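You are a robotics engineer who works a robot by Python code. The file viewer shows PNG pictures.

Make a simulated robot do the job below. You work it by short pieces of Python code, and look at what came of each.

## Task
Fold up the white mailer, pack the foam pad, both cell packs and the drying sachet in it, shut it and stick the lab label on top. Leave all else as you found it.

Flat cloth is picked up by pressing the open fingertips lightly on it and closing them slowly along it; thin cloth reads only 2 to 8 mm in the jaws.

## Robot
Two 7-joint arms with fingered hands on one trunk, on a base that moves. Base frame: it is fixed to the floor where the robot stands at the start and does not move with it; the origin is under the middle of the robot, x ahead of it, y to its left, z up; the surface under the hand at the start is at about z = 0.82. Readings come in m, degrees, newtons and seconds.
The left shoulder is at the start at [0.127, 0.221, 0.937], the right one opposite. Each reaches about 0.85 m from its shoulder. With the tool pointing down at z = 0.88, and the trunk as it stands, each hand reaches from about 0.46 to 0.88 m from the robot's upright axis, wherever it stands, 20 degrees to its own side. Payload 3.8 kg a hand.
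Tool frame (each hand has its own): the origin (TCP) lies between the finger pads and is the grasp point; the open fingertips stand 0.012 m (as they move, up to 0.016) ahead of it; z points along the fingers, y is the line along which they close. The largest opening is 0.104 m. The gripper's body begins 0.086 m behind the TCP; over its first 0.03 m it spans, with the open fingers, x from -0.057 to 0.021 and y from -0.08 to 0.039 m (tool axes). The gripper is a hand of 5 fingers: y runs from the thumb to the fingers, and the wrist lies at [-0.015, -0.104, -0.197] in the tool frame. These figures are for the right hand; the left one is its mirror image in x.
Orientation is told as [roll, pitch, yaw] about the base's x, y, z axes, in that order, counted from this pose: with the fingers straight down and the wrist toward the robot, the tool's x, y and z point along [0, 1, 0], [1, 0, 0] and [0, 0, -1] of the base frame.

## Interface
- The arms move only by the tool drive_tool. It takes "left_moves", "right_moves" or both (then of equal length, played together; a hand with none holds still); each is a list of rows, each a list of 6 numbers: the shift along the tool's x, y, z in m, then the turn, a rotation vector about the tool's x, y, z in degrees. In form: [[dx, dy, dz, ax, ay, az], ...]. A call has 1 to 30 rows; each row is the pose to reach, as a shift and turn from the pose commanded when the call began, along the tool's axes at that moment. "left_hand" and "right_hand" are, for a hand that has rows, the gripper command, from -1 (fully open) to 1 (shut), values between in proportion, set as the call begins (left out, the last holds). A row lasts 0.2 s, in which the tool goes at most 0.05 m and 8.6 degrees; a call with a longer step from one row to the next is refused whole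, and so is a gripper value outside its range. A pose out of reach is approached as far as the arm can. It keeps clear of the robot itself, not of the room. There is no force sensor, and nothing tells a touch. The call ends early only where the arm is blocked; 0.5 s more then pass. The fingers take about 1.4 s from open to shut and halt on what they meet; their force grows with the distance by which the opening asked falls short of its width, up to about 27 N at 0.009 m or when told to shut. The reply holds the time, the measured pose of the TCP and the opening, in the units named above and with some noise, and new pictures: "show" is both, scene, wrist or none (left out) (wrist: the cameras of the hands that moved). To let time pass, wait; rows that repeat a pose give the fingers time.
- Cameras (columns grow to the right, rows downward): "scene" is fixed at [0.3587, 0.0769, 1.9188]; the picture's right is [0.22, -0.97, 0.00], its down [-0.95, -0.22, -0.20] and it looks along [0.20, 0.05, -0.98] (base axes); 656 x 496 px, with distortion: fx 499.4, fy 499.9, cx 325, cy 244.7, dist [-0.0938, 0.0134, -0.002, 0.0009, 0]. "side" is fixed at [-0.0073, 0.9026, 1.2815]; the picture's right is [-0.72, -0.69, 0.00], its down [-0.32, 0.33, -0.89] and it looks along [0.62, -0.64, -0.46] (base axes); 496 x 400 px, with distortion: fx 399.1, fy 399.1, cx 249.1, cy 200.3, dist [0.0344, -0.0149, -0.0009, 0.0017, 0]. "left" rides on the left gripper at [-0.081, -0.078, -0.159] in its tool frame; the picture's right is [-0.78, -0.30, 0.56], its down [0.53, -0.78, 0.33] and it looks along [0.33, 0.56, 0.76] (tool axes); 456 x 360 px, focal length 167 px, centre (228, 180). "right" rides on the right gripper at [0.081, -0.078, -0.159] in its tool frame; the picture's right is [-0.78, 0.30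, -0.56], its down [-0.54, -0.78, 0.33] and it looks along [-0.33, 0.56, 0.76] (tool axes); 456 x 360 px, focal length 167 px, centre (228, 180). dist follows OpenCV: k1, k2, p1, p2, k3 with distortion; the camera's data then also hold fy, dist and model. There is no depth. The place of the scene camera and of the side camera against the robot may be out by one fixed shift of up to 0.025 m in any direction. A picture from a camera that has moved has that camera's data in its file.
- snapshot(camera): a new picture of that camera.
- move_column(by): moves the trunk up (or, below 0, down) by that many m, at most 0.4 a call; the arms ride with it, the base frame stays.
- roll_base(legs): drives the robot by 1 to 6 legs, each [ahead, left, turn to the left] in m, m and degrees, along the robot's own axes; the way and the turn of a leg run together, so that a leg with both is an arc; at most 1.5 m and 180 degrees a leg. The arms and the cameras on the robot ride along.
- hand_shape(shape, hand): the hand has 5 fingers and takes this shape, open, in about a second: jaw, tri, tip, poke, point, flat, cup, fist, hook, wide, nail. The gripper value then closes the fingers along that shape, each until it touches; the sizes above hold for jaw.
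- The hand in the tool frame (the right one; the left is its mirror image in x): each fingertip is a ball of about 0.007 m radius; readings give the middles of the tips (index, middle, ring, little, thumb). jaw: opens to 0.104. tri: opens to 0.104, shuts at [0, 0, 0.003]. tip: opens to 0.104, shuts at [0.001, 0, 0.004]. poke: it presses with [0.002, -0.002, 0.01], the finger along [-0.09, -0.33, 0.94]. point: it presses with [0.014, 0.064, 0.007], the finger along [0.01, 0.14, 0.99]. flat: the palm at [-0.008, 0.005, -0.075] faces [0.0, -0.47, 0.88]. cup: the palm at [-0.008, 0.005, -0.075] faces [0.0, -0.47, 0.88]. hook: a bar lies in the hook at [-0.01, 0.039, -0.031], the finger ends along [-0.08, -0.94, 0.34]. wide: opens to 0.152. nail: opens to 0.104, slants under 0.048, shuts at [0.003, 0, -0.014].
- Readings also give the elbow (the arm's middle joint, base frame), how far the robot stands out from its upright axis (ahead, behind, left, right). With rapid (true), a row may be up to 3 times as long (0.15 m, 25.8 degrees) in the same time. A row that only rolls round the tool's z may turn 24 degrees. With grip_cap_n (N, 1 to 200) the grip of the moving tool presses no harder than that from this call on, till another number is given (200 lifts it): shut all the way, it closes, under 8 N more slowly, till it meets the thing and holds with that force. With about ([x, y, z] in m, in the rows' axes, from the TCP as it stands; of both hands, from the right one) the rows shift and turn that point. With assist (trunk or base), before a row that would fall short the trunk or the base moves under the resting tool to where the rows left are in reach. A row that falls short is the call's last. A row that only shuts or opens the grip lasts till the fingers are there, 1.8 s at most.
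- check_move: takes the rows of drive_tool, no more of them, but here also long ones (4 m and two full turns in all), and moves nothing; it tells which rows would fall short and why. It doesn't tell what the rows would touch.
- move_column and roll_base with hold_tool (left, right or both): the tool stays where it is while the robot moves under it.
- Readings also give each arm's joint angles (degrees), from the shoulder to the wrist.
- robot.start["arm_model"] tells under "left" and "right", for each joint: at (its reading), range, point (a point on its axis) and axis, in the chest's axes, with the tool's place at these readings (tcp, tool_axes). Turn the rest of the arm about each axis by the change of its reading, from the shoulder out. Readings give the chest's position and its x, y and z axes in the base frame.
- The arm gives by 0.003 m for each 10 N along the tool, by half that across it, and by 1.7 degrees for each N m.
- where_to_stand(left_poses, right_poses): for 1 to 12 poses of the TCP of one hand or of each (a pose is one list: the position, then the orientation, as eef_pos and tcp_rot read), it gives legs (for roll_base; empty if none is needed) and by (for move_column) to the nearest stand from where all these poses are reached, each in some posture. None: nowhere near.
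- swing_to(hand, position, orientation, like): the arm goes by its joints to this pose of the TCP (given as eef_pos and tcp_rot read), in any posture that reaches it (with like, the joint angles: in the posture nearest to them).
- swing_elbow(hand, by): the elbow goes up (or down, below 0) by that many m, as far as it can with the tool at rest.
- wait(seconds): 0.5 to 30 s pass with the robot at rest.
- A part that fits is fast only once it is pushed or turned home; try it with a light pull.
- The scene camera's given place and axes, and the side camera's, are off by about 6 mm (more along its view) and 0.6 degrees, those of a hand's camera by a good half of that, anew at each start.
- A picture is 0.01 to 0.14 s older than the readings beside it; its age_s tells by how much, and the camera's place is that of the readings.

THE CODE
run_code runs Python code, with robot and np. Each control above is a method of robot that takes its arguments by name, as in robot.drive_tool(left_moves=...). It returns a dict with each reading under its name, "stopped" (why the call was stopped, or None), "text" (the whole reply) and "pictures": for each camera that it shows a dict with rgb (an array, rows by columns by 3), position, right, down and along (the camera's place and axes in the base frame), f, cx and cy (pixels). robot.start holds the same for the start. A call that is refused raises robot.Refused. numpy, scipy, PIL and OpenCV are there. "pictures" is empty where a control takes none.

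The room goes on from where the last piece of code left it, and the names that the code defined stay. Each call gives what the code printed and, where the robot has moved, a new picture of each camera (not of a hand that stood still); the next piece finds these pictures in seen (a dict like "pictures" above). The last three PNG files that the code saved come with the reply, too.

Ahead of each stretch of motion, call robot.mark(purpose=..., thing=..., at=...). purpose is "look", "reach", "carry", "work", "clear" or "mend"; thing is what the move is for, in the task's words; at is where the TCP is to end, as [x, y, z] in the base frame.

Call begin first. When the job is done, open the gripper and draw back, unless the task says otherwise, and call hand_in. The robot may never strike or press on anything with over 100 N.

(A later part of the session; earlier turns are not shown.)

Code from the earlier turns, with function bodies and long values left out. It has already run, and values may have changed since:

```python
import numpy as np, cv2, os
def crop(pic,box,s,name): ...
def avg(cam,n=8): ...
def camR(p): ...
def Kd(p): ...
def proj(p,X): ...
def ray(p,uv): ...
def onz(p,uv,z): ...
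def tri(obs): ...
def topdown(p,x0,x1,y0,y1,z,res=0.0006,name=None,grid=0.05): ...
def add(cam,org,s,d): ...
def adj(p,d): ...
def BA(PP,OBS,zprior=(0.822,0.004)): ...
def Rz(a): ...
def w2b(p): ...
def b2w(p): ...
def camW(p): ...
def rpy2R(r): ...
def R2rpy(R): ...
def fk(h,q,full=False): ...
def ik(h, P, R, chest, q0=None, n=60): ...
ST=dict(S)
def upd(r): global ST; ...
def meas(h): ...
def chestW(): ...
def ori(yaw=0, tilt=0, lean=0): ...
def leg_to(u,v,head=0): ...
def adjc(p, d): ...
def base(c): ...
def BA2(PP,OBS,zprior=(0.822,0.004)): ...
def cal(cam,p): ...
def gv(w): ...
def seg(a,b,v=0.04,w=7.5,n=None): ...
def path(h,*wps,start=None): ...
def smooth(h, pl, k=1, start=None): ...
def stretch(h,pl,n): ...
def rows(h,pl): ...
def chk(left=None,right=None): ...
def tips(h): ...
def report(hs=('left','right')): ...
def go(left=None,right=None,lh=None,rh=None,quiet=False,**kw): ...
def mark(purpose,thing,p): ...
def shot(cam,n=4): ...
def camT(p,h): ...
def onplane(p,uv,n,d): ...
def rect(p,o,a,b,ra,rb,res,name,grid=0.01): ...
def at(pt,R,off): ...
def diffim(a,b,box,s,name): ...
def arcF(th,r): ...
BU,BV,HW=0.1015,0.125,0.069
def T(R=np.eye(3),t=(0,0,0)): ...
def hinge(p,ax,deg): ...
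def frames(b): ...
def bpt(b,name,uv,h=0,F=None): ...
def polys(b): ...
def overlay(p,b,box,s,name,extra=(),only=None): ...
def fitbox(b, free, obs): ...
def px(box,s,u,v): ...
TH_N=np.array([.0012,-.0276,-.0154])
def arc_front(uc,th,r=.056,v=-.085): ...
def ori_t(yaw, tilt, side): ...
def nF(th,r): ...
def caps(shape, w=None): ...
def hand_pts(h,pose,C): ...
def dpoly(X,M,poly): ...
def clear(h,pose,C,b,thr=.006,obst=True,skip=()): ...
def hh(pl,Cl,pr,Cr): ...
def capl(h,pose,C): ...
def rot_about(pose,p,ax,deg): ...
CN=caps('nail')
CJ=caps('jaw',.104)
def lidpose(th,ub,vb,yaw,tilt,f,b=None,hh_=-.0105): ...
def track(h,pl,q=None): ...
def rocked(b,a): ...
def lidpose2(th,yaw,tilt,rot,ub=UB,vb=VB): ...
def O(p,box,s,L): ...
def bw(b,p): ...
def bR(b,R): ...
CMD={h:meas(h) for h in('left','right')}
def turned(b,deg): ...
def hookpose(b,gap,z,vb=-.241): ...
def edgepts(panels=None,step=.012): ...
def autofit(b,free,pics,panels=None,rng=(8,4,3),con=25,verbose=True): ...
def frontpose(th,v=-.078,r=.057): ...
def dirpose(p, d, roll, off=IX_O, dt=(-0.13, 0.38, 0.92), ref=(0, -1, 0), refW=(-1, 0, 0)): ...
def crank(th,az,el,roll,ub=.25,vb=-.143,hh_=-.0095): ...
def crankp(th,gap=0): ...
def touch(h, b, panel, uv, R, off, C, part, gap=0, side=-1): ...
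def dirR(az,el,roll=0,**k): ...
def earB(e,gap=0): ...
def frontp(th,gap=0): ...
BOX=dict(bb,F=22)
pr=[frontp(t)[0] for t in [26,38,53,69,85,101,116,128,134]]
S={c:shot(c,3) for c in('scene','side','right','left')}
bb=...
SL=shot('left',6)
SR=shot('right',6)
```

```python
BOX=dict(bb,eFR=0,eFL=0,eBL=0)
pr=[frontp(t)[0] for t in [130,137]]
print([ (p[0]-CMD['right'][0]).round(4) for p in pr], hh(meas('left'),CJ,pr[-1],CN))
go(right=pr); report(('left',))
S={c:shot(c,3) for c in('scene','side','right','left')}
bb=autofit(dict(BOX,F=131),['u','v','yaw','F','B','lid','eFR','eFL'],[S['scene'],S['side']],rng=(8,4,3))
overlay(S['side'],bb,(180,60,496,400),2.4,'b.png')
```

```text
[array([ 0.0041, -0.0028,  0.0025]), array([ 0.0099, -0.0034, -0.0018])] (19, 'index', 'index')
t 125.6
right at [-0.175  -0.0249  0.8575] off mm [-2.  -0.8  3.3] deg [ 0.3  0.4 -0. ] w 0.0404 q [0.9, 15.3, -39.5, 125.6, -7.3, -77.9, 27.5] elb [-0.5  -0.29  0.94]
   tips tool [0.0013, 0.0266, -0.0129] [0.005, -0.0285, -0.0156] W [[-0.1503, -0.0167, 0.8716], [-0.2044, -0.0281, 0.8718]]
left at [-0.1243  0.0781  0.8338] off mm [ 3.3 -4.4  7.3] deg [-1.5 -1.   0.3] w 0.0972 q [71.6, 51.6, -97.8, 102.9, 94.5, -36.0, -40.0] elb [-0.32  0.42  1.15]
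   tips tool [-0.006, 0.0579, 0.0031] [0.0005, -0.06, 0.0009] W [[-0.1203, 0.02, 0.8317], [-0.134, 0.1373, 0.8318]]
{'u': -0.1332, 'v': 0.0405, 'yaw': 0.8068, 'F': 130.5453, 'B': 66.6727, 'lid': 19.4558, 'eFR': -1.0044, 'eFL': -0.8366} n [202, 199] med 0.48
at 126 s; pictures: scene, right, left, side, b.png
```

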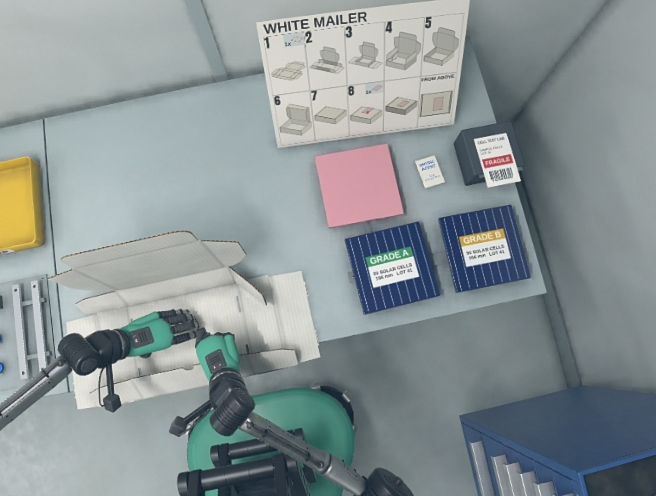

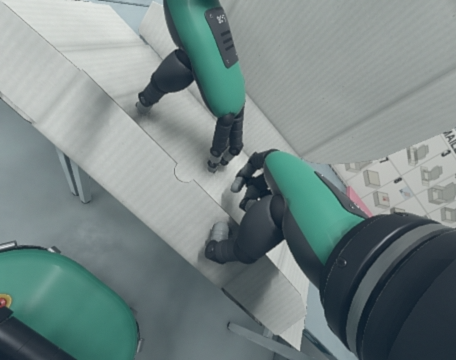

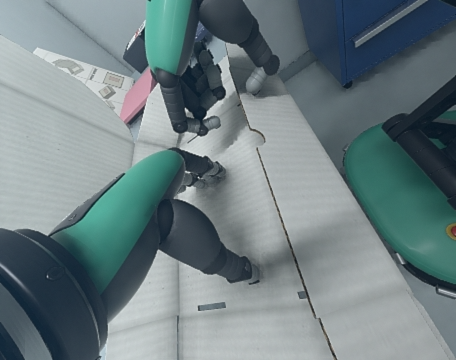

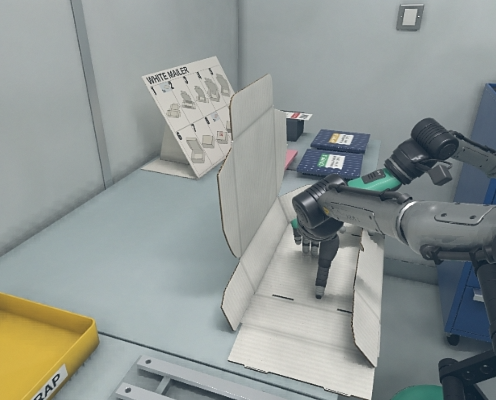

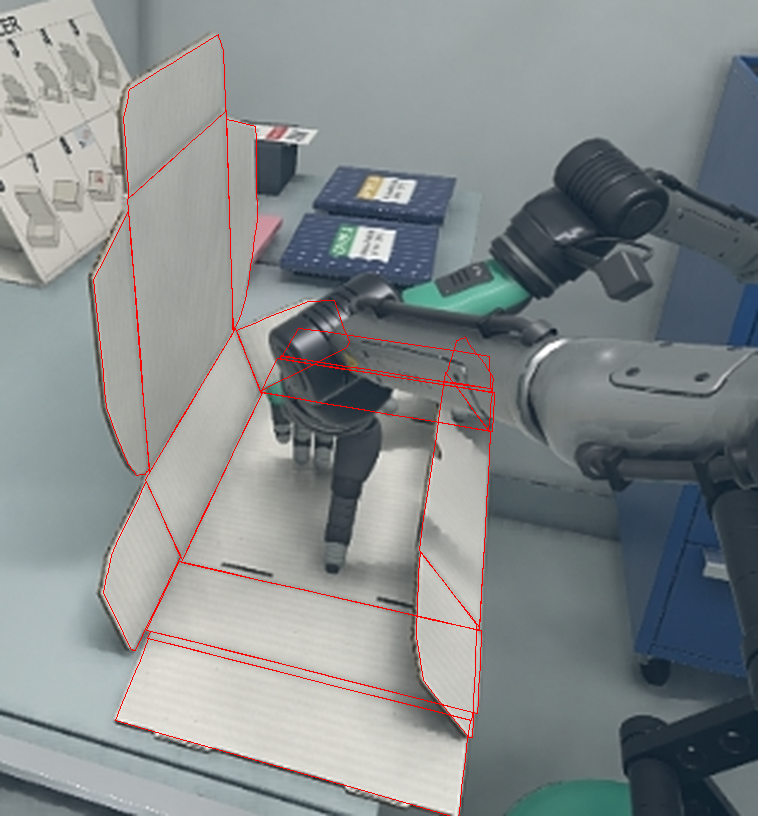

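```python
BOX=dict(bb,eFR=0,eFL=0,F=68)
def earF(e,gap=0,n=.078):
    b=dict(BOX,F=np.interp(e,[0,20,60,105],[68,77,74,68]),eFR=e)
    return touch('right',b,'eFR',(-.1015-.043,-.1225-n),bR(BOX,ori(20+.68*e,12+.1*e)),TH_N,CN,'thumb',gap),b
q=ST['right_joint angles']
for e,g in[(0,.008),(0,0),(20,0),(40,0),(60,0),(80,0),(108,0)]:
    p,b=earF(e,g); q,er,m,elb=ik('right',p[0],p[1],chestW(),q)
    print(e,p[0].round(3),round(er,4),round(m),q.round(0),clear('right',p,CN,b,.014),hh(meas('left'),CJ,p,CN))
def frontv(th,v,yaw,tilt,gap=0):
    b=dict(BOX,F=th); return touch('right',b,'F',(-BU-.055,v),bR(BOX,ori(yaw,tilt)),TH_N,CN,'thumb',gap)
pr=[frontp(144)[0],frontv(128,-.072,14,3),frontv(108,-.08,14,5),frontv(88,-.095,15,7),frontv(68,-.12,16,9,.002)]
pr+=path('right',earF(0,.007)[0],start=pr[-1])
for p in pr: print(p[0].round(3),clear('right',p,CN,BOX,.01))
chk(right=pr+[earF(e)[0] for e in range(2,109,10)])
```

```text
0 [-0.237 -0.152  0.845] 0.0 3 [ -8.  69. -43. 141. -11. -48.  65.] {'thumb/eFR': 9, 'curled/eFR': 7} (155, 'index', 'index')
0 [-0.23  -0.152  0.848] 0.0 3 [  0.  71. -50. 141. -10. -49.  67.] {'thumb/eFR': 1} (153, 'index', 'index')
20 [-0.2   -0.144  0.859] 0.0 8 [  8.  73. -49. 136.   7. -34.  50.] {'thumb/eFR': 1, 'curled/eFR': 13} (133, 'index', 'index')
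40 [-0.181 -0.128  0.866] 0.0 14 [ 17.  71. -52. 130.  36. -24.  18.] {'thumb/eFR': 1, 'curled/eFR': 13} (114, 'index', 'index')
60 [-0.169 -0.105  0.874] 0.0 21 [ 22.  65. -51. 123.  74. -27. -24.] {'thumb/eFR': 1, 'curled/eFR': 12} (92, 'index', 'index')
80 [-0.166 -0.078  0.881] 0.0 28 [ 16.  52. -37. 116.  87. -45. -49.] {'thumb/eFR': 1, 'curled/eFR': 11} (73, 'index', 'index')
108 [-0.178 -0.038  0.887] 0.0 37 [ 22.  40. -38. 107.  95. -63. -65.] {'thumb/eFR': 1, 'curled/eFR': 10} (57, 'index', 'curled')
[-0.168 -0.024  0.85 ] {}
[-0.181 -0.027  0.858] {}
[-0.199 -0.035  0.864] {'thumb/F': -2}
[-0.218 -0.049  0.864] {'thumb/F': -8}
[-0.237 -0.074  0.857] {'thumb/F': 3, 'thumb/eFR': 3}
[-0.237 -0.113  0.851] {'thumb/eFR': 6}
[-0.237 -0.152  0.845] {'thumb/eFR': 8, 'curled/eFR': 8}
right every row is in reach
right fingertips at the last pose, as now bent (base frame): [[0.289, 0.285, 0.91], [0.317, 0.252, 0.93], [0.334, 0.253, 0.936], [0.345, 0.255, 0.942], [0.31, 0.238, 0.891]]
at 128 s; pictures: scene, side
```

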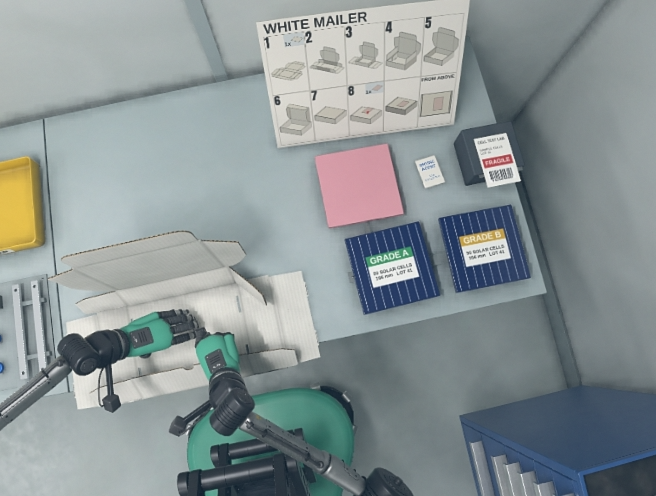

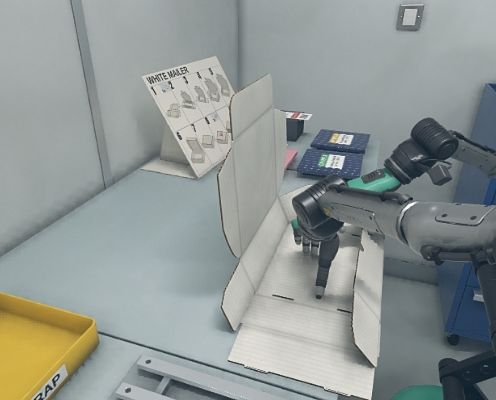

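```python
def earF(e,gap=0,n=.079):
    b=dict(BOX,F=np.interp(e,[0,20,60,105],[68,77,74,68]),eFR=e)
    return touch('right',b,'eFR',(-.1015-.046,-.1225-n),bR(BOX,ori(30+.58*e,14+.08*e)),TH_N,CN,'thumb',gap),b
pr=[frontp(143)[0],frontv(128,-.072,15,3),frontv(108,-.08,17,5),frontv(88,-.095,20,8),frontv(68,-.12,23,10,.002)]
pr+=path('right',earF(0,.005)[0],start=pr[-1])
print([clear('right',p,CN,BOX,.008) for p in pr[-3:]])
go(right=pr)
S={c:shot(c,3) for c in('scene','side','right','left')}
bb=autofit(BOX,['u','v','yaw','F','B','lid','eFR','eFL'],[S['scene'],S['side']],rng=(8,4,3))
overlay(S['right'],bb,(0,0,456,360),2,'c.png')
```

```text
[{'thumb/F': 3, 'thumb/eFR': 3}, {'thumb/eFR': 5}, {'thumb/eFR': 6}]
t 132.5
right at [-0.2366 -0.1479  0.851 ] off mm [1.1 0.4 1.3] deg [ 0.1  0.2 -0.1] w 0.0401 q [-29.5, 58.1, -17.1, 140.7, 7.1, -36.4, 32.4] elb [-0.58 -0.47  1.08]
   tips tool [0.0013, 0.0266, -0.0129] [0.0025, -0.0277, -0.015] W [[-0.2177, -0.1352, 0.8699], [-0.264, -0.1614, 0.8589]]
{'u': -0.1314, 'v': 0.0408, 'yaw': 0.9894, 'F': 75.878, 'B': 68.4925, 'lid': 17.6375, 'eFR': -132.151, 'eFL': -0.9384} n [190, 168] med 0.5
at 133 s; pictures: scene, right, side, c.png
```

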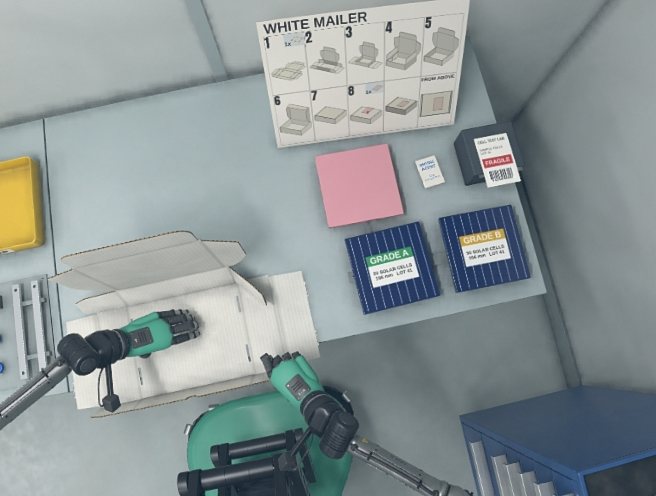

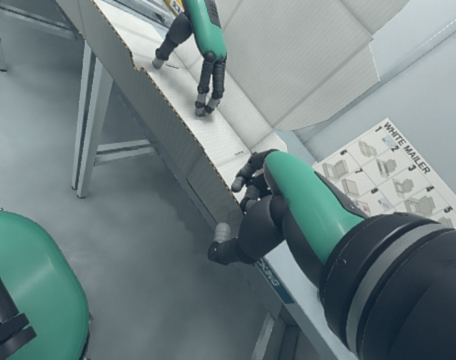

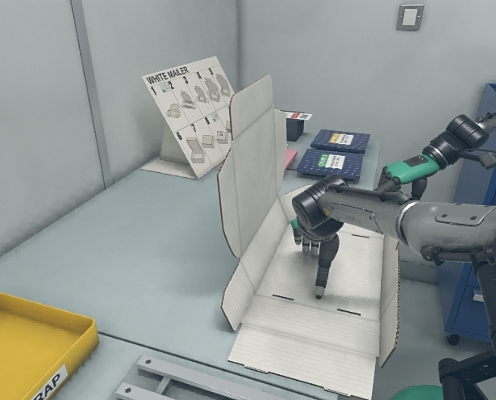

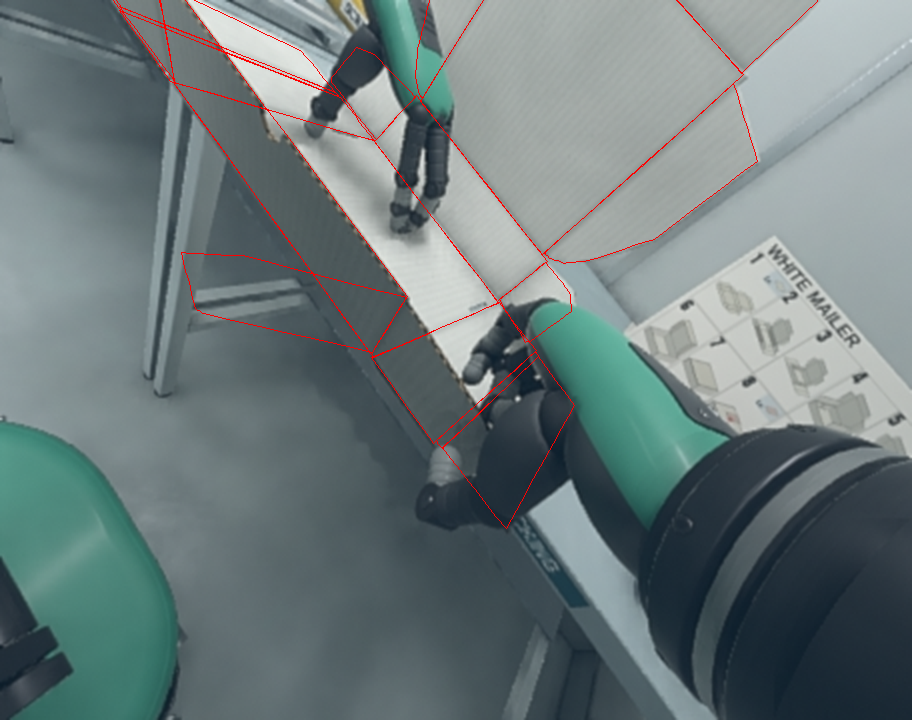

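```python
BOX=dict(bb,eFR=0,eFL=0)
def earF(e,gap=0,n=.077):
    b=dict(BOX,F=np.interp(e,[0,20,60,105],[76,82,80,76]),eFR=e)
    return touch('right',b,'eFR',(-.1015-.043,-.1225-n),bR(BOX,ori(30+.58*e,14+.08*e)),TH_N,CN,'thumb',gap),b
E=[2,14,27,40,53,66,79,92,104,112]
pr=[earF(e)[0] for e in E]
print([clear('right',*earF(e)[:1],CN,earF(e)[1],.008) for e in E])
t=robot.check_move(right_moves=rows('right',pr))['text']; print(t[:100])
if 'every row' in t:
    mark('work','white mailer',pr[-1][0]); go(right=pr); report(('left',))
    S={c:shot(c,3) for c in('scene','side','right','left')}
    bb=autofit(dict(BOX,eFR=108),['u','v','yaw','F','B','lid'],[S['scene'],S['side']],rng=(8,4,3))
    overlay(S['right'],bb,(0,0,456,360),2,'c.png'); overlay(S['left'],bb,(0,0,456,360),2,'b.png')
```

```text
[{'thumb/eFR': 1}, {'thumb/eFR': 1}, {'thumb/eFR': 1}, {'thumb/eFR': 1}, {'thumb/eFR': 1}, {'thumb/eFR': 1}, {'thumb/eFR': 1}, {'thumb/eFR': 1}, {'thumb/eFR': 1}, {'thumb/eFR': 1}]
every row is in reach
right fingertips at the last pose, as now bent (base frame): [[0.286, 0.298, 0
t 137.8
right at [-0.1692 -0.0324  0.8796] off mm [0.9 0.3 1.5] deg [-0.1  0.1 -0.1] w 0.04 q [35.5, 45.6, -54.7, 103.1, 106.2, -54.7, -69.9] elb [-0.38 -0.42  1.05]
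   tips tool [0.0013, 0.0266, -0.0129] [0.0025, -0.0277, -0.015] W [[-0.1724, -0.0132, 0.9018], [-0.1685, -0.0639, 0.8826]]
left at [-0.1258  0.0789  0.832 ] off mm [ 1.8 -3.6  5.5] deg [-1.5 -1.  -0. ] w 0.0979 q [71.5, 51.7, -97.7, 102.9, 94.9, -36.2, -40.5] elb [-0.32  0.43  1.15]
   tips tool [-0.006, 0.0579, 0.0031] [0.0, -0.0596, 0.0012] W [[-0.1221, 0.0208, 0.8299], [-0.1356, 0.1377, 0.8297]]
{'u': -0.1315, 'v': 0.0408, 'yaw': 0.9672, 'F': 73.5223, 'B': 68.3948, 'lid': 17.7097} n [197, 173] med 0.51
at 138 s; pictures: scene, right, side, c.png, b.png
```

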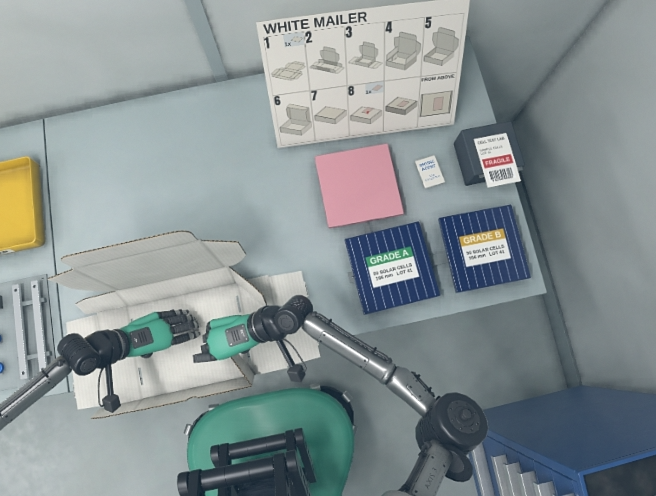

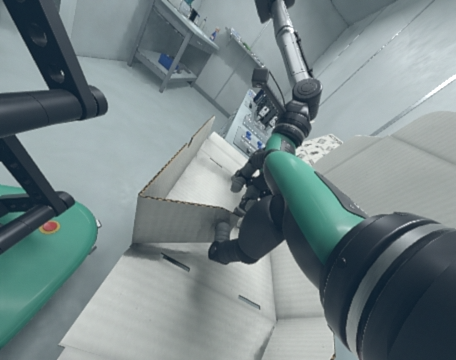

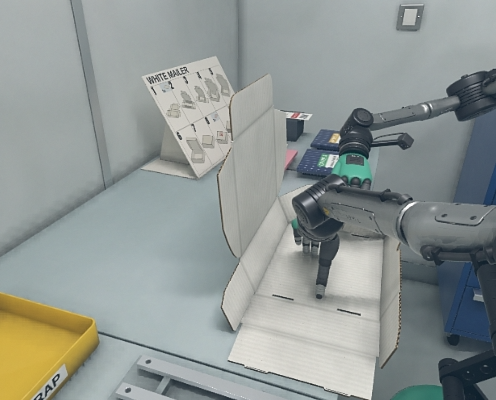

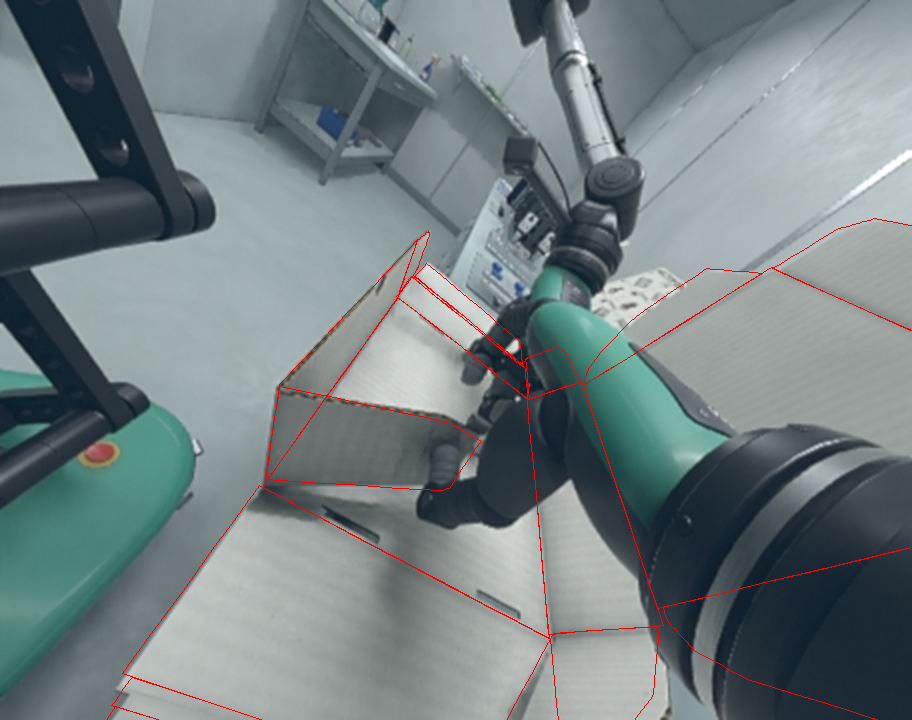

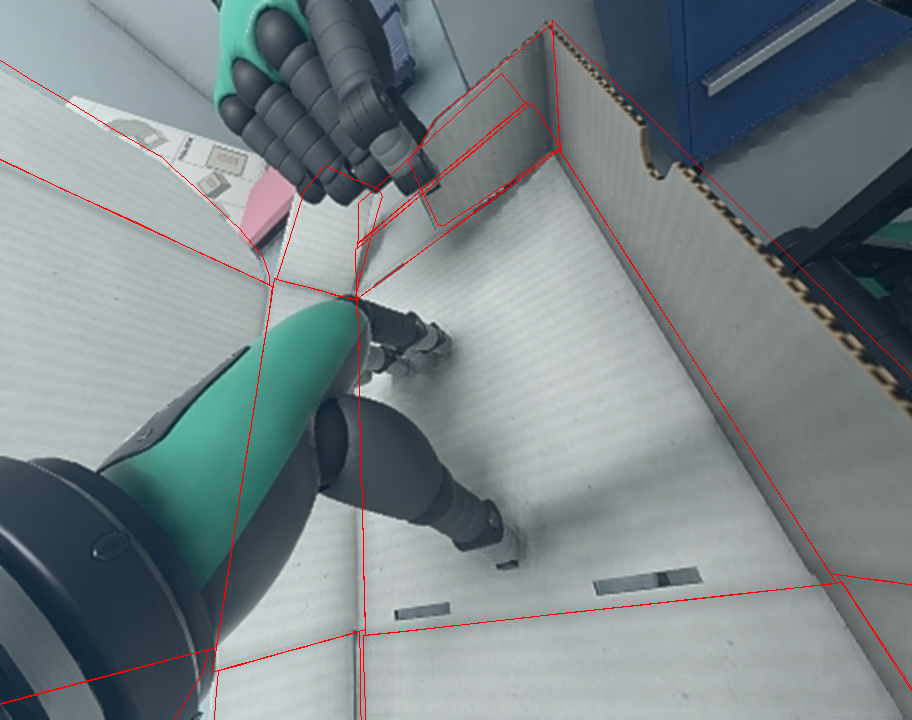

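```python
BOX=dict(bb,eFR=55,F=74)
def sidep(h,a,gap=0,ub=-.084,vb=.256):
    s=1 if h=='left' else -1; n='L' if s>0 else 'R'; f=np.clip(a/100,0,1)
    b=dict(BOX,**{'o'+n:a}); e=max(BOX['eF'+n],min(a+15,92)); b['eF'+n]=b['eB'+n]=e
    return touch(h,b,'i'+n,(ub,s*vb),bR(BOX,ori(-s*(42+38*f),34-6*f)),TH_N*[-s,1,1],CN,'thumb',gap),b
q=ST['right_joint angles']
for a,g in[(0,.004),(0,0),(20,0),(40,0),(60,0),(80,0),(101,0)]:
    p,b=sidep('right',a,g); q,er,m,elb=ik('right',p[0],p[1],chestW(),q)
    print(a,p[0].round(3),round(er,4),round(m),q.round(0),clear('right',p,CN,b,.016),hh(meas('left'),CJ,p,CN))
s0=sidep('right',0,.004)[0]
din=np.array([np.cos(np.radians(25)),np.sin(np.radians(25)),0]); pre=(s0[0]-din*.034,s0[1])
w1=earF(84)[0]; w2=earF(58,.004)[0]; w2=(w2[0]+[0,0,.006],w2[1])
pr=smooth('right',path('right',w1,w2,(w2[0]+[-.01,-.06,.018],bR(BOX,ori(55,26))),(pre[0]+[0,0,.05],pre[1]),pre),1)+path('right',s0+(.02,),start=pre)
for i,p in enumerate(pr): print(i,p[0].round(3),clear('right',p,CN,BOX,.010))
chk(right=pr+[sidep('right',a)[0] for a in range(2,102,11)])
```

```text
0 [-0.187 -0.196  0.804] 0.0 31 [-30.  18.   9. 113.  92. -44. -83.] {'thumb/iR': 10, 'index/iR': 2, 'thenar/iR': 10, 'curled/iR': 4, 'thumb/table': 10, 'index/table': 4, 'curled/table': 6} (188, 'index', 'index')
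0 [-0.187 -0.196  0.808] 0.0 30 [-30.  18.   9. 114.  91. -44. -82.] {'thumb/iR': 6, 'index/iR': 6, 'thenar/iR': 13, 'curled/iR': 8, 'thumb/table': 10, 'index/table': 8, 'curled/table': 10} (188, 'index', 'index')
20 [-0.19  -0.189  0.858] 0.0 24 [-29.  24.  11. 120.  90. -51. -73.] {'thumb/iR': 1, 'curled/iR': 14} (185, 'index', 'index')
40 [-0.194 -0.167  0.898] 0.0 19 [-25.  31.   9. 125.  89. -54. -65.] {'thumb/iR': 1, 'curled/iR': 12} (175, 'index', 'index')
60 [-0.198 -0.133  0.93 ] 0.0 15 [-19.  40.   3. 129.  91. -54. -58.] {'thumb/iR': 1, 'curled/iR': 12} (161, 'index', 'index')
80 [-0.203 -0.09   0.949] 0.0 15 [ -6.  49. -11. 129.  92. -50. -52.] {'thumb/iR': 1, 'curled/iR': 12} (138, 'palm', 'index')
101 [-0.207 -0.041  0.952] 0.0 17 [ 10.  49. -28. 127.  91. -50. -49.] {'thumb/iR': 1, 'curled/iR': 13} (107, 'palm', 'index')
0 [-0.166 -0.046  0.877] {}
1 [-0.163 -0.058  0.876] {'thumb/eFR': 2}
2 [-0.161 -0.071  0.875] {'thumb/eFR': -9}
3 [-0.162 -0.084  0.874] {'thumb/eFR': -8}
4 [-0.164 -0.096  0.874] {'thumb/eFR': -9}
5 [-0.167 -0.113  0.876] {'thumb/eFR': 1}
6 [-0.172 -0.139  0.883] {}
7 [-0.179 -0.165  0.886] {}
8 [-0.191 -0.183  0.879] {}
9 [-0.204 -0.197  0.866] {}
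10 [-0.215 -0.207  0.851] {}
11 [-0.218 -0.21   0.829] {}
12 [-0.218 -0.21   0.804] {'index/iR': 2, 'curled/iR': 4}
13 [-0.203 -0.203  0.804] {'index/iR': 2, 'curled/iR': 4, 'index/table': 4, 'curled/table': 9}
14 [-0.187 -0.196  0.804] {'thumb/iR': 10, 'index/iR': 2, 'curled/iR': 4, 'thumb/table': 10, 'index/table': 4, 'curled/table': 6}
right every row is in reach
right fingertips at the last pose, as now bent (base frame): [[0.261, 0.275, 0.977], [0.283, 0.237, 0.992], [0.3, 0.235, 0.998], [0.312, 0.234, 1.004], [0.273, 0.227, 0.953]]
at 139 s; pictures: scene, side
```

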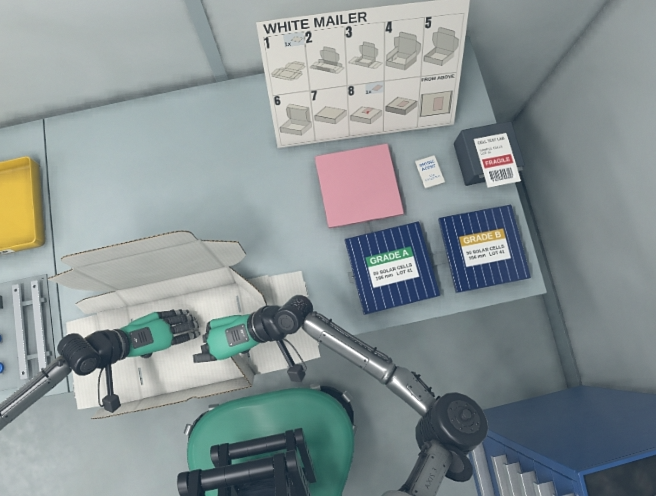

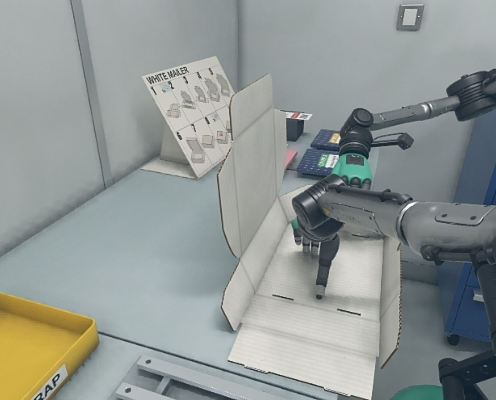

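```python
s0=sidep('right',0,0)[0]; pre=(s0[0]-din*.034,s0[1])
pr=smooth('right',path('right',w1,w2,(w2[0]+[-.01,-.06,.018],bR(BOX,ori(55,26))),(pre[0]+[0,0,.045],pre[1]),pre),1)+path('right',s0+(.02,),start=pre)
mark('reach','white mailer',s0[0]); go(right=pr); report(('left',))
S={c:shot(c,3) for c in('scene','side','right','left')}
bb=autofit(BOX,['u','v','yaw','F','B','lid','eFR','eBR'],[S['scene'],S['side'],S['right']],rng=(8,4,3))
overlay(S['right'],bb,(0,0,456,360),2,'c.png')
```

```text
t 143.1
right at [-0.1866 -0.1967  0.8078] off mm [ 0.7 -0.7  0.2] deg [-0.1  0.   0.1] w 0.04 q [-29.9, 50.4, -8.8, 113.3, 133.6, -17.1, -103.5] elb [-0.59 -0.45  1.06]
   tips tool [0.0013, 0.0266, -0.0129] [0.0008, -0.0277, -0.0154] W [[-0.1767, -0.1856, 0.8333], [-0.2103, -0.2177, 0.8051]]
left at [-0.1256  0.0789  0.8321] off mm [ 2.  -3.7  5.6] deg [-1.6 -1.  -0. ] w 0.0955 q [71.4, 51.7, -97.7, 102.8, 95.0, -36.1, -40.6] elb [-0.32  0.42  1.15]
   tips tool [-0.006, 0.0579, 0.0031] [0.0, -0.0596, 0.0012] W [[-0.1219, 0.0207, 0.8301], [-0.1354, 0.1376, 0.8297]]
{'u': -0.1316, 'v': 0.0415, 'yaw': 0.9811, 'F': 72.6823, 'B': 68.3457, 'lid': 17.7387, 'eFR': 313.4418, 'eBR': 51.9242} n [205, 186, 60] med 0.52
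at 144 s; pictures: scene, right, left, side, c.png
```

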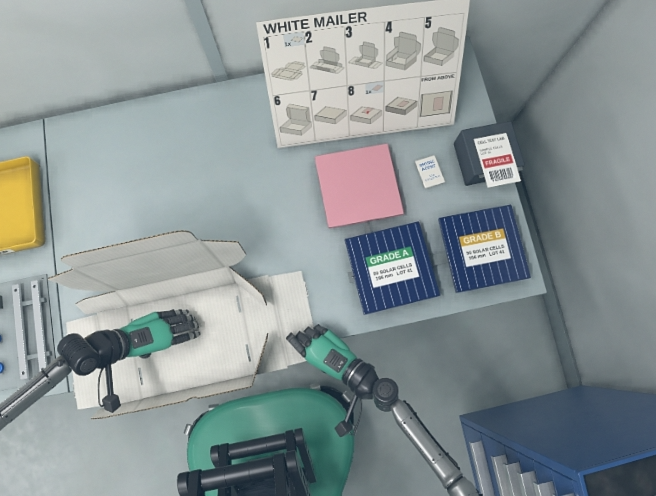

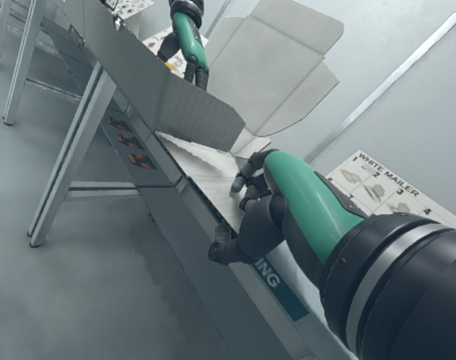

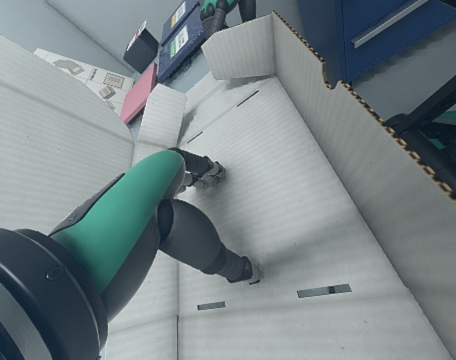

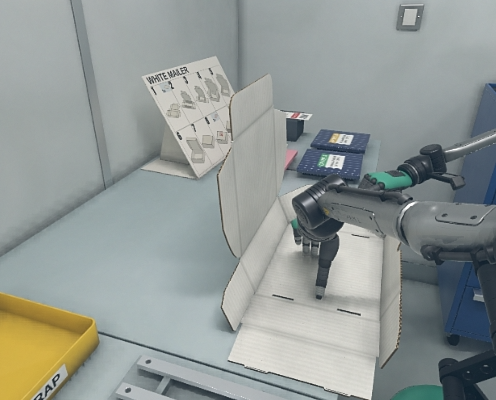

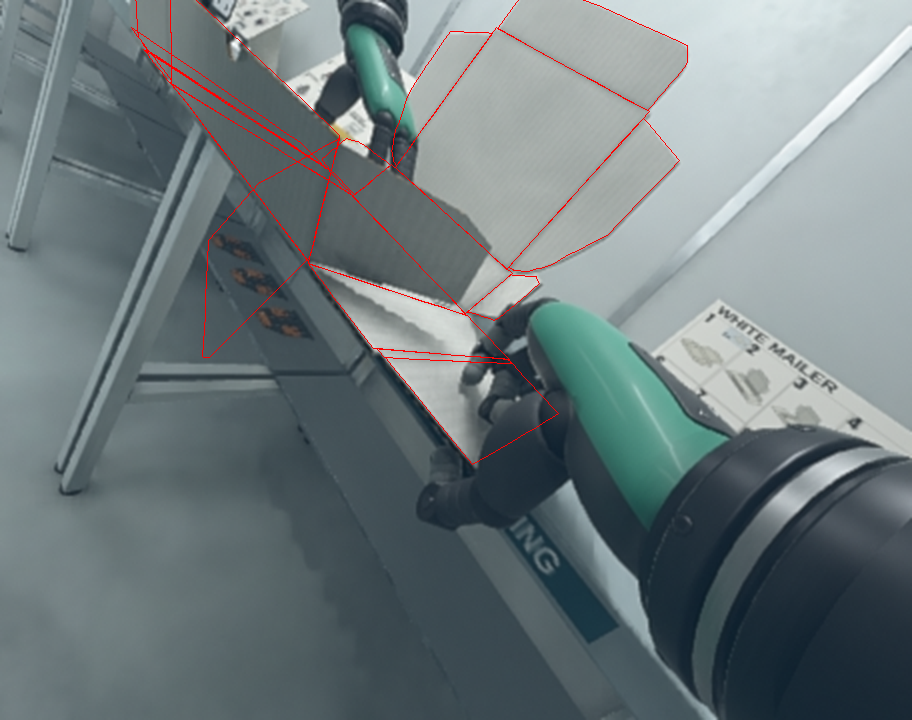

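```python
BOX=dict(bb,eFR=60)
pr=[sidep('right',a,0,-.082,.254)[0] for a in [5,14,26,39,52,65]]
mark('work','white mailer',sidep('right',101)[0][0]); go(right=pr); report(('left',))
S={c:shot(c,3) for c in('scene','side','right','left')}
b2=dict(BOX,oR=61,sR=4,iR=4,eFR=80,eBR=80)
bb=autofit(b2,['u','v','yaw','F','B','lid'],[S['scene'],S['side']],rng=(8,4,3))
overlay(S['right'],bb,(0,0,456,360),2,'c.png');overlay(S['left'],bb,(120,0,360,180),4,'b.png'); overlay(S['scene'],bb,(140,220,360,420),4,'a.png')
```

```text
t 145.5
right at [-0.1949 -0.1224  0.9357] off mm [ 2.3 -1.5  1.6] deg [-0.3 -0.1 -0.2] w 0.0404 q [0.2, 76.2, -28.2, 128.6, 122.4, -22.4, -70.9] elb [-0.49 -0.51  1.15]
   tips tool [0.0013, 0.0266, -0.0129] [0.0016, -0.0289, -0.0155] W [[-0.1898, -0.1065, 0.9601], [-0.2089, -0.1521, 0.9347]]
left at [-0.1257  0.0787  0.8319] off mm [ 1.9 -3.8  5.4] deg [-1.5 -1.  -0. ] w 0.0954 q [71.2, 51.5, -97.8, 102.5, 95.0, -36.0, -40.8] elb [-0.32  0.42  1.15]
   tips tool [-0.006, 0.0579, 0.0031] [0.0, -0.0596, 0.0012] W [[-0.122, 0.0205, 0.8298], [-0.1355, 0.1374, 0.8296]]
{'u': -0.1311, 'v': 0.0408, 'yaw': 1.1757, 'F': 66.5714, 'B': 56.925, 'lid': 28.5009} n [136, 146] med 0.54
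at 146 s; pictures: scene, right, side, c.png, b.png, a.png
```

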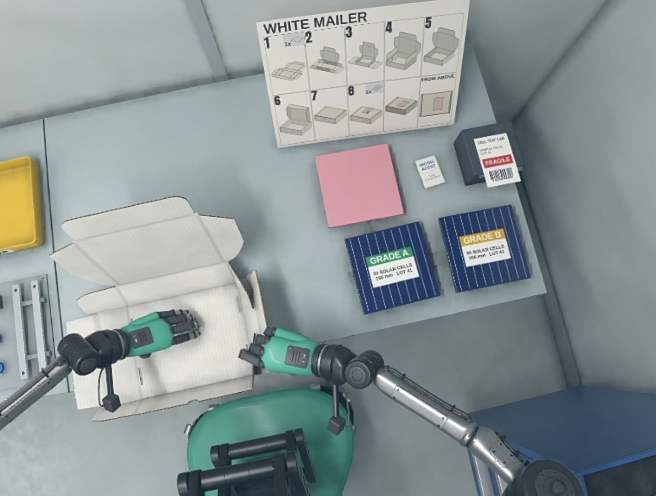

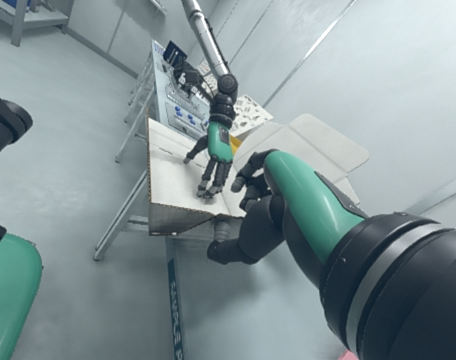

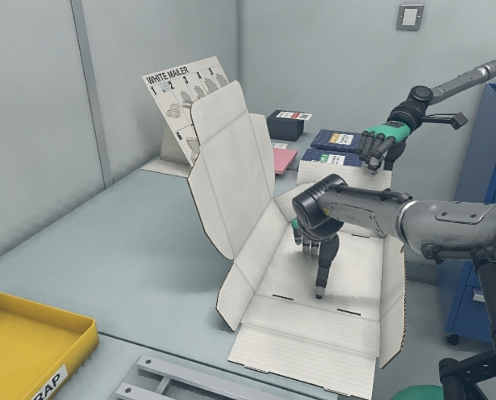

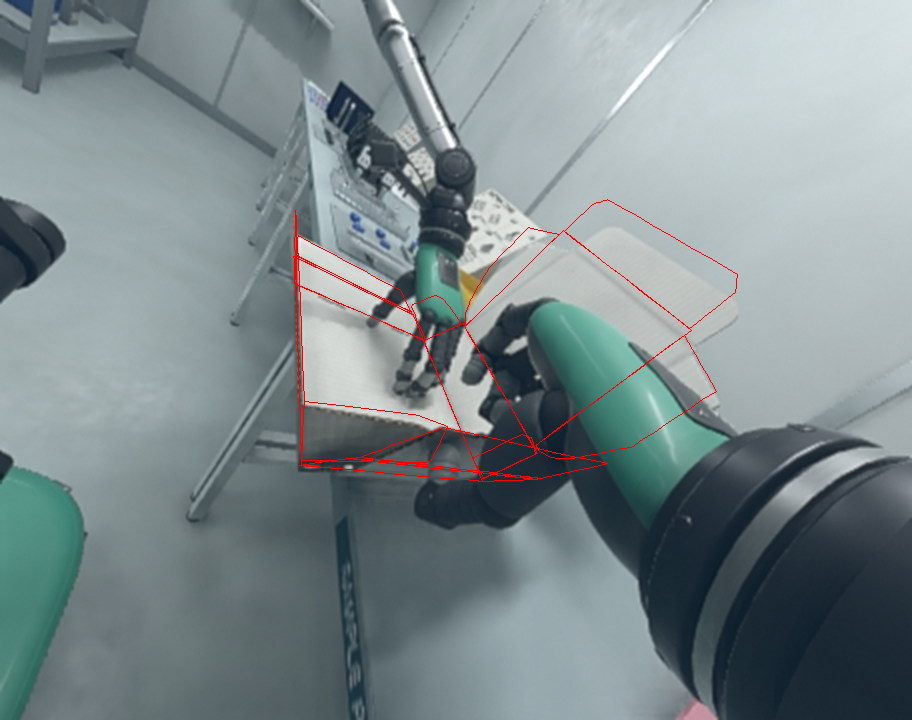

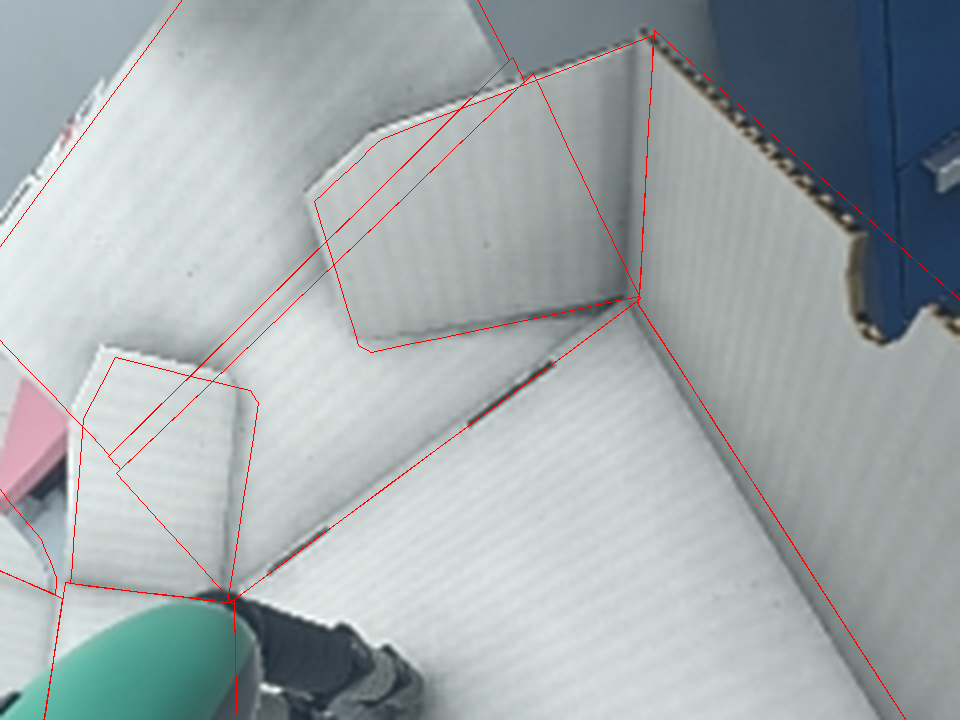

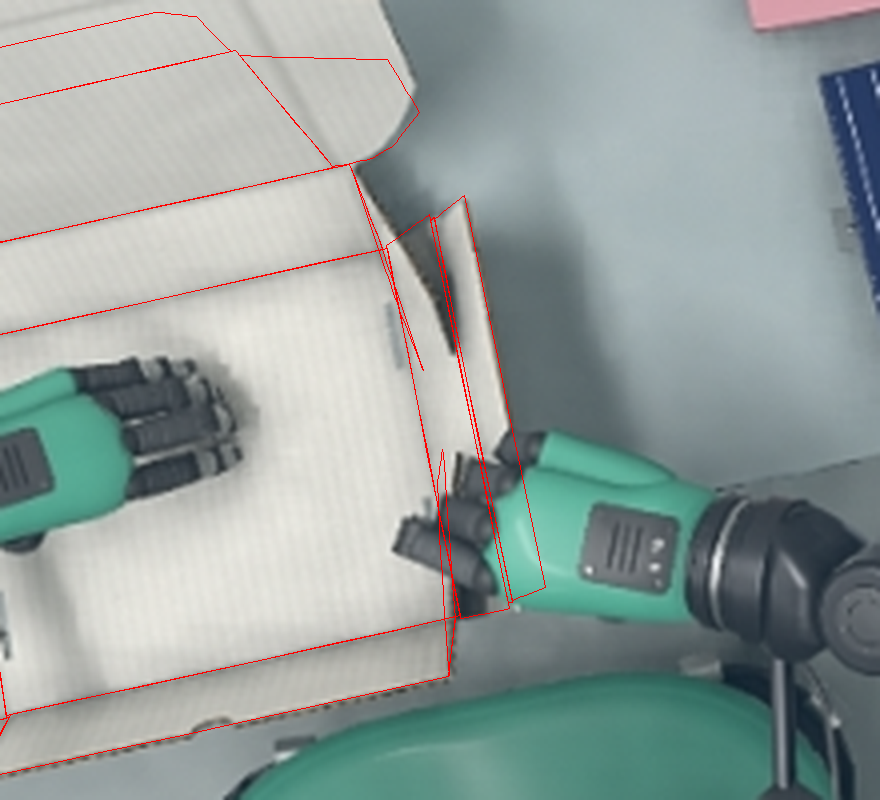

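```python
BOX=dict(bb,B=54,lid=18,F=66,eBR=72,eFR=77)
def rollp(h,a,phi,gap=0,ub=-.081,vb=.255):
    s=1 if h=='left' else -1; n='L' if s>0 else 'R'; f=np.clip(phi/100,0,1); g=np.clip((a-65)/27,0,1)
    b=dict(BOX,**{'o'+n:a,'s'+n:phi*.55,'i'+n:phi*.45,'eF'+n:91,'eB'+n:91})
    return touch(h,b,'i'+n,(ub,s*vb),bR(BOX,ori(-s*(68+12*g+8*f),30-2*g-12*f)),TH_N*[-s,1,1],CN,'thumb',gap),b
q=ST['right_joint angles']; seq=[(72,9),(83,11),(92,16),(93,32),(93,50),(92,68),(91,86),(90,102)]
for a,phi in seq:
    p,b=rollp('right',a,phi); b.update(F=np.interp(phi,[20,90],[66,88]),B=np.interp(phi,[20,90],[54,88])); q,er,m,elb=ik('right',p[0],p[1],chestW(),q)
    print(a,phi,p[0].round(3),round(er,4),round(m),clear('right',p,CN,b,.014),hh(meas('left'),CJ,p,CN),clear('left',meas('left'),CJ,b,.03,skip=('base','oL'),obst=False))
print(CMD['right'][0]); chk(right=[rollp('right',*s)[0] for s in seq])
```

```text
72 9 [-0.198 -0.099  0.945] 0.0 16 {'thumb/iR': 1, 'curled/iR': 11} (140, 'palm', 'index') {}
83 11 [-0.201 -0.071  0.951] 0.0 17 {'thumb/iR': 1, 'curled/iR': 12} (124, 'palm', 'index') {}
92 16 [-0.204 -0.045  0.951] 0.0 19 {'thumb/iR': 1, 'curled/iR': 13} (107, 'palm', 'index') {}
93 32 [-0.205 -0.027  0.945] 0.0 19 {'thumb/iR': 1} (93, 'palm', 'index') {}
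93 50 [-0.207 -0.012  0.934] 0.0 21 {'thumb/iR': 1} (77, 'palm', 'curled') {}
92 68 [-0.208 -0.002  0.92 ] 0.0 23 {'thumb/iR': 1} (60, 'palm', 'curled') {}
91 86 [-0.208  0.004  0.904] 0.0 25 {'thumb/iR': 1} (44, 'palm', 'curled') {'wrist/dL': 29, 'middle/iR': 28}
90 102 [-0.209  0.005  0.888] 0.0 27 {'thumb/iR': 1} (33, 'palm', 'curled') {'wrist/lid': 27, 'wrist/dL': 21, 'ring/iR': 29, 'middle/iR': 21, 'index/iR': 27}
[-0.19720689 -0.12093998  0.93410226]
right every row is in reach
right fingertips at the last pose, as now bent (base frame): [[0.237, 0.32, 0.91], [0.262, 0.288, 0.934], [0.279, 0.29, 0.94], [0.29, 0.291, 0.947], [0.256, 0.27, 0.896]]
at 148 s; pictures: scene, side
```

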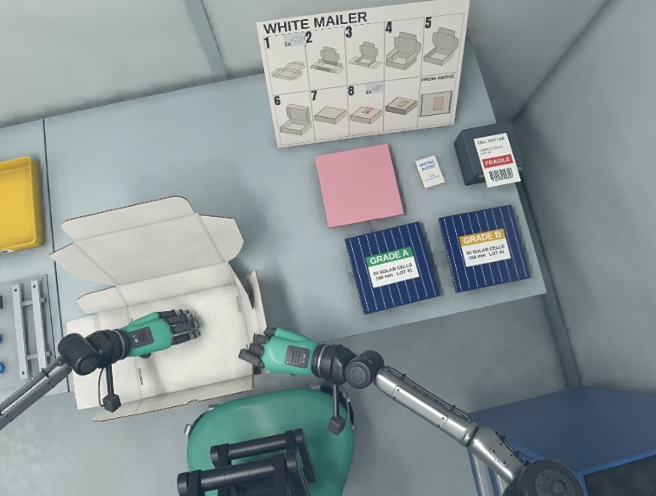

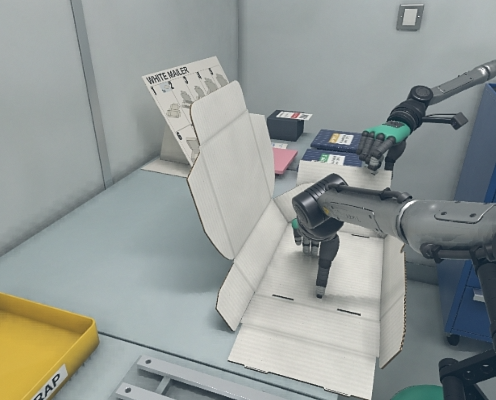

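```python
mark('work','white mailer',rollp('right',90,102)[0][0])
go(right=[rollp('right',*s)[0] for s in seq[:5]]); report(('left',))
S={c:shot(c,2) for c in('scene','side','right','left')}
b2=dict(BOX,oR=95,sR=25,iR=20,eFR=97,eBR=97,F=72,B=62)
overlay(S['right'],b2,(0,0,456,360),2,'c.png');crop(S['left'],(120,0,360,180),4,'b.png'); overlay(S['scene'],b2,(140,220,360,420),4,'a.png')
```

```text
t 149.9
right at [-0.2063 -0.0138  0.9366] off mm [ 0.2 -1.9  2.2] deg [-0.2  0.   0.2] w 0.0405 q [31.6, 52.2, -51.2, 123.6, 88.6, -45.6, -41.7] elb [-0.4  -0.44  1.07]
   tips tool [0.0013, 0.0266, -0.0129] [0.0041, -0.0275, -0.0145] W [[-0.206, 0.0061, 0.9585], [-0.2129, -0.0443, 0.9399]]
left at [-0.1259  0.0791  0.8321] off mm [ 1.7 -3.4  5.6] deg [-1.5 -1.  -0. ] w 0.093 q [71.6, 51.8, -97.7, 103.0, 94.9, -36.3, -40.5] elb [-0.32  0.42  1.15]
   tips tool [-0.006, 0.0579, 0.0031] [-0.0011, -0.0549, 0.0022] W [[-0.1222, 0.021, 0.83], [-0.136, 0.133, 0.8288]]
at 150 s; pictures: scene, right, side, c.png, b.png, a.png
```

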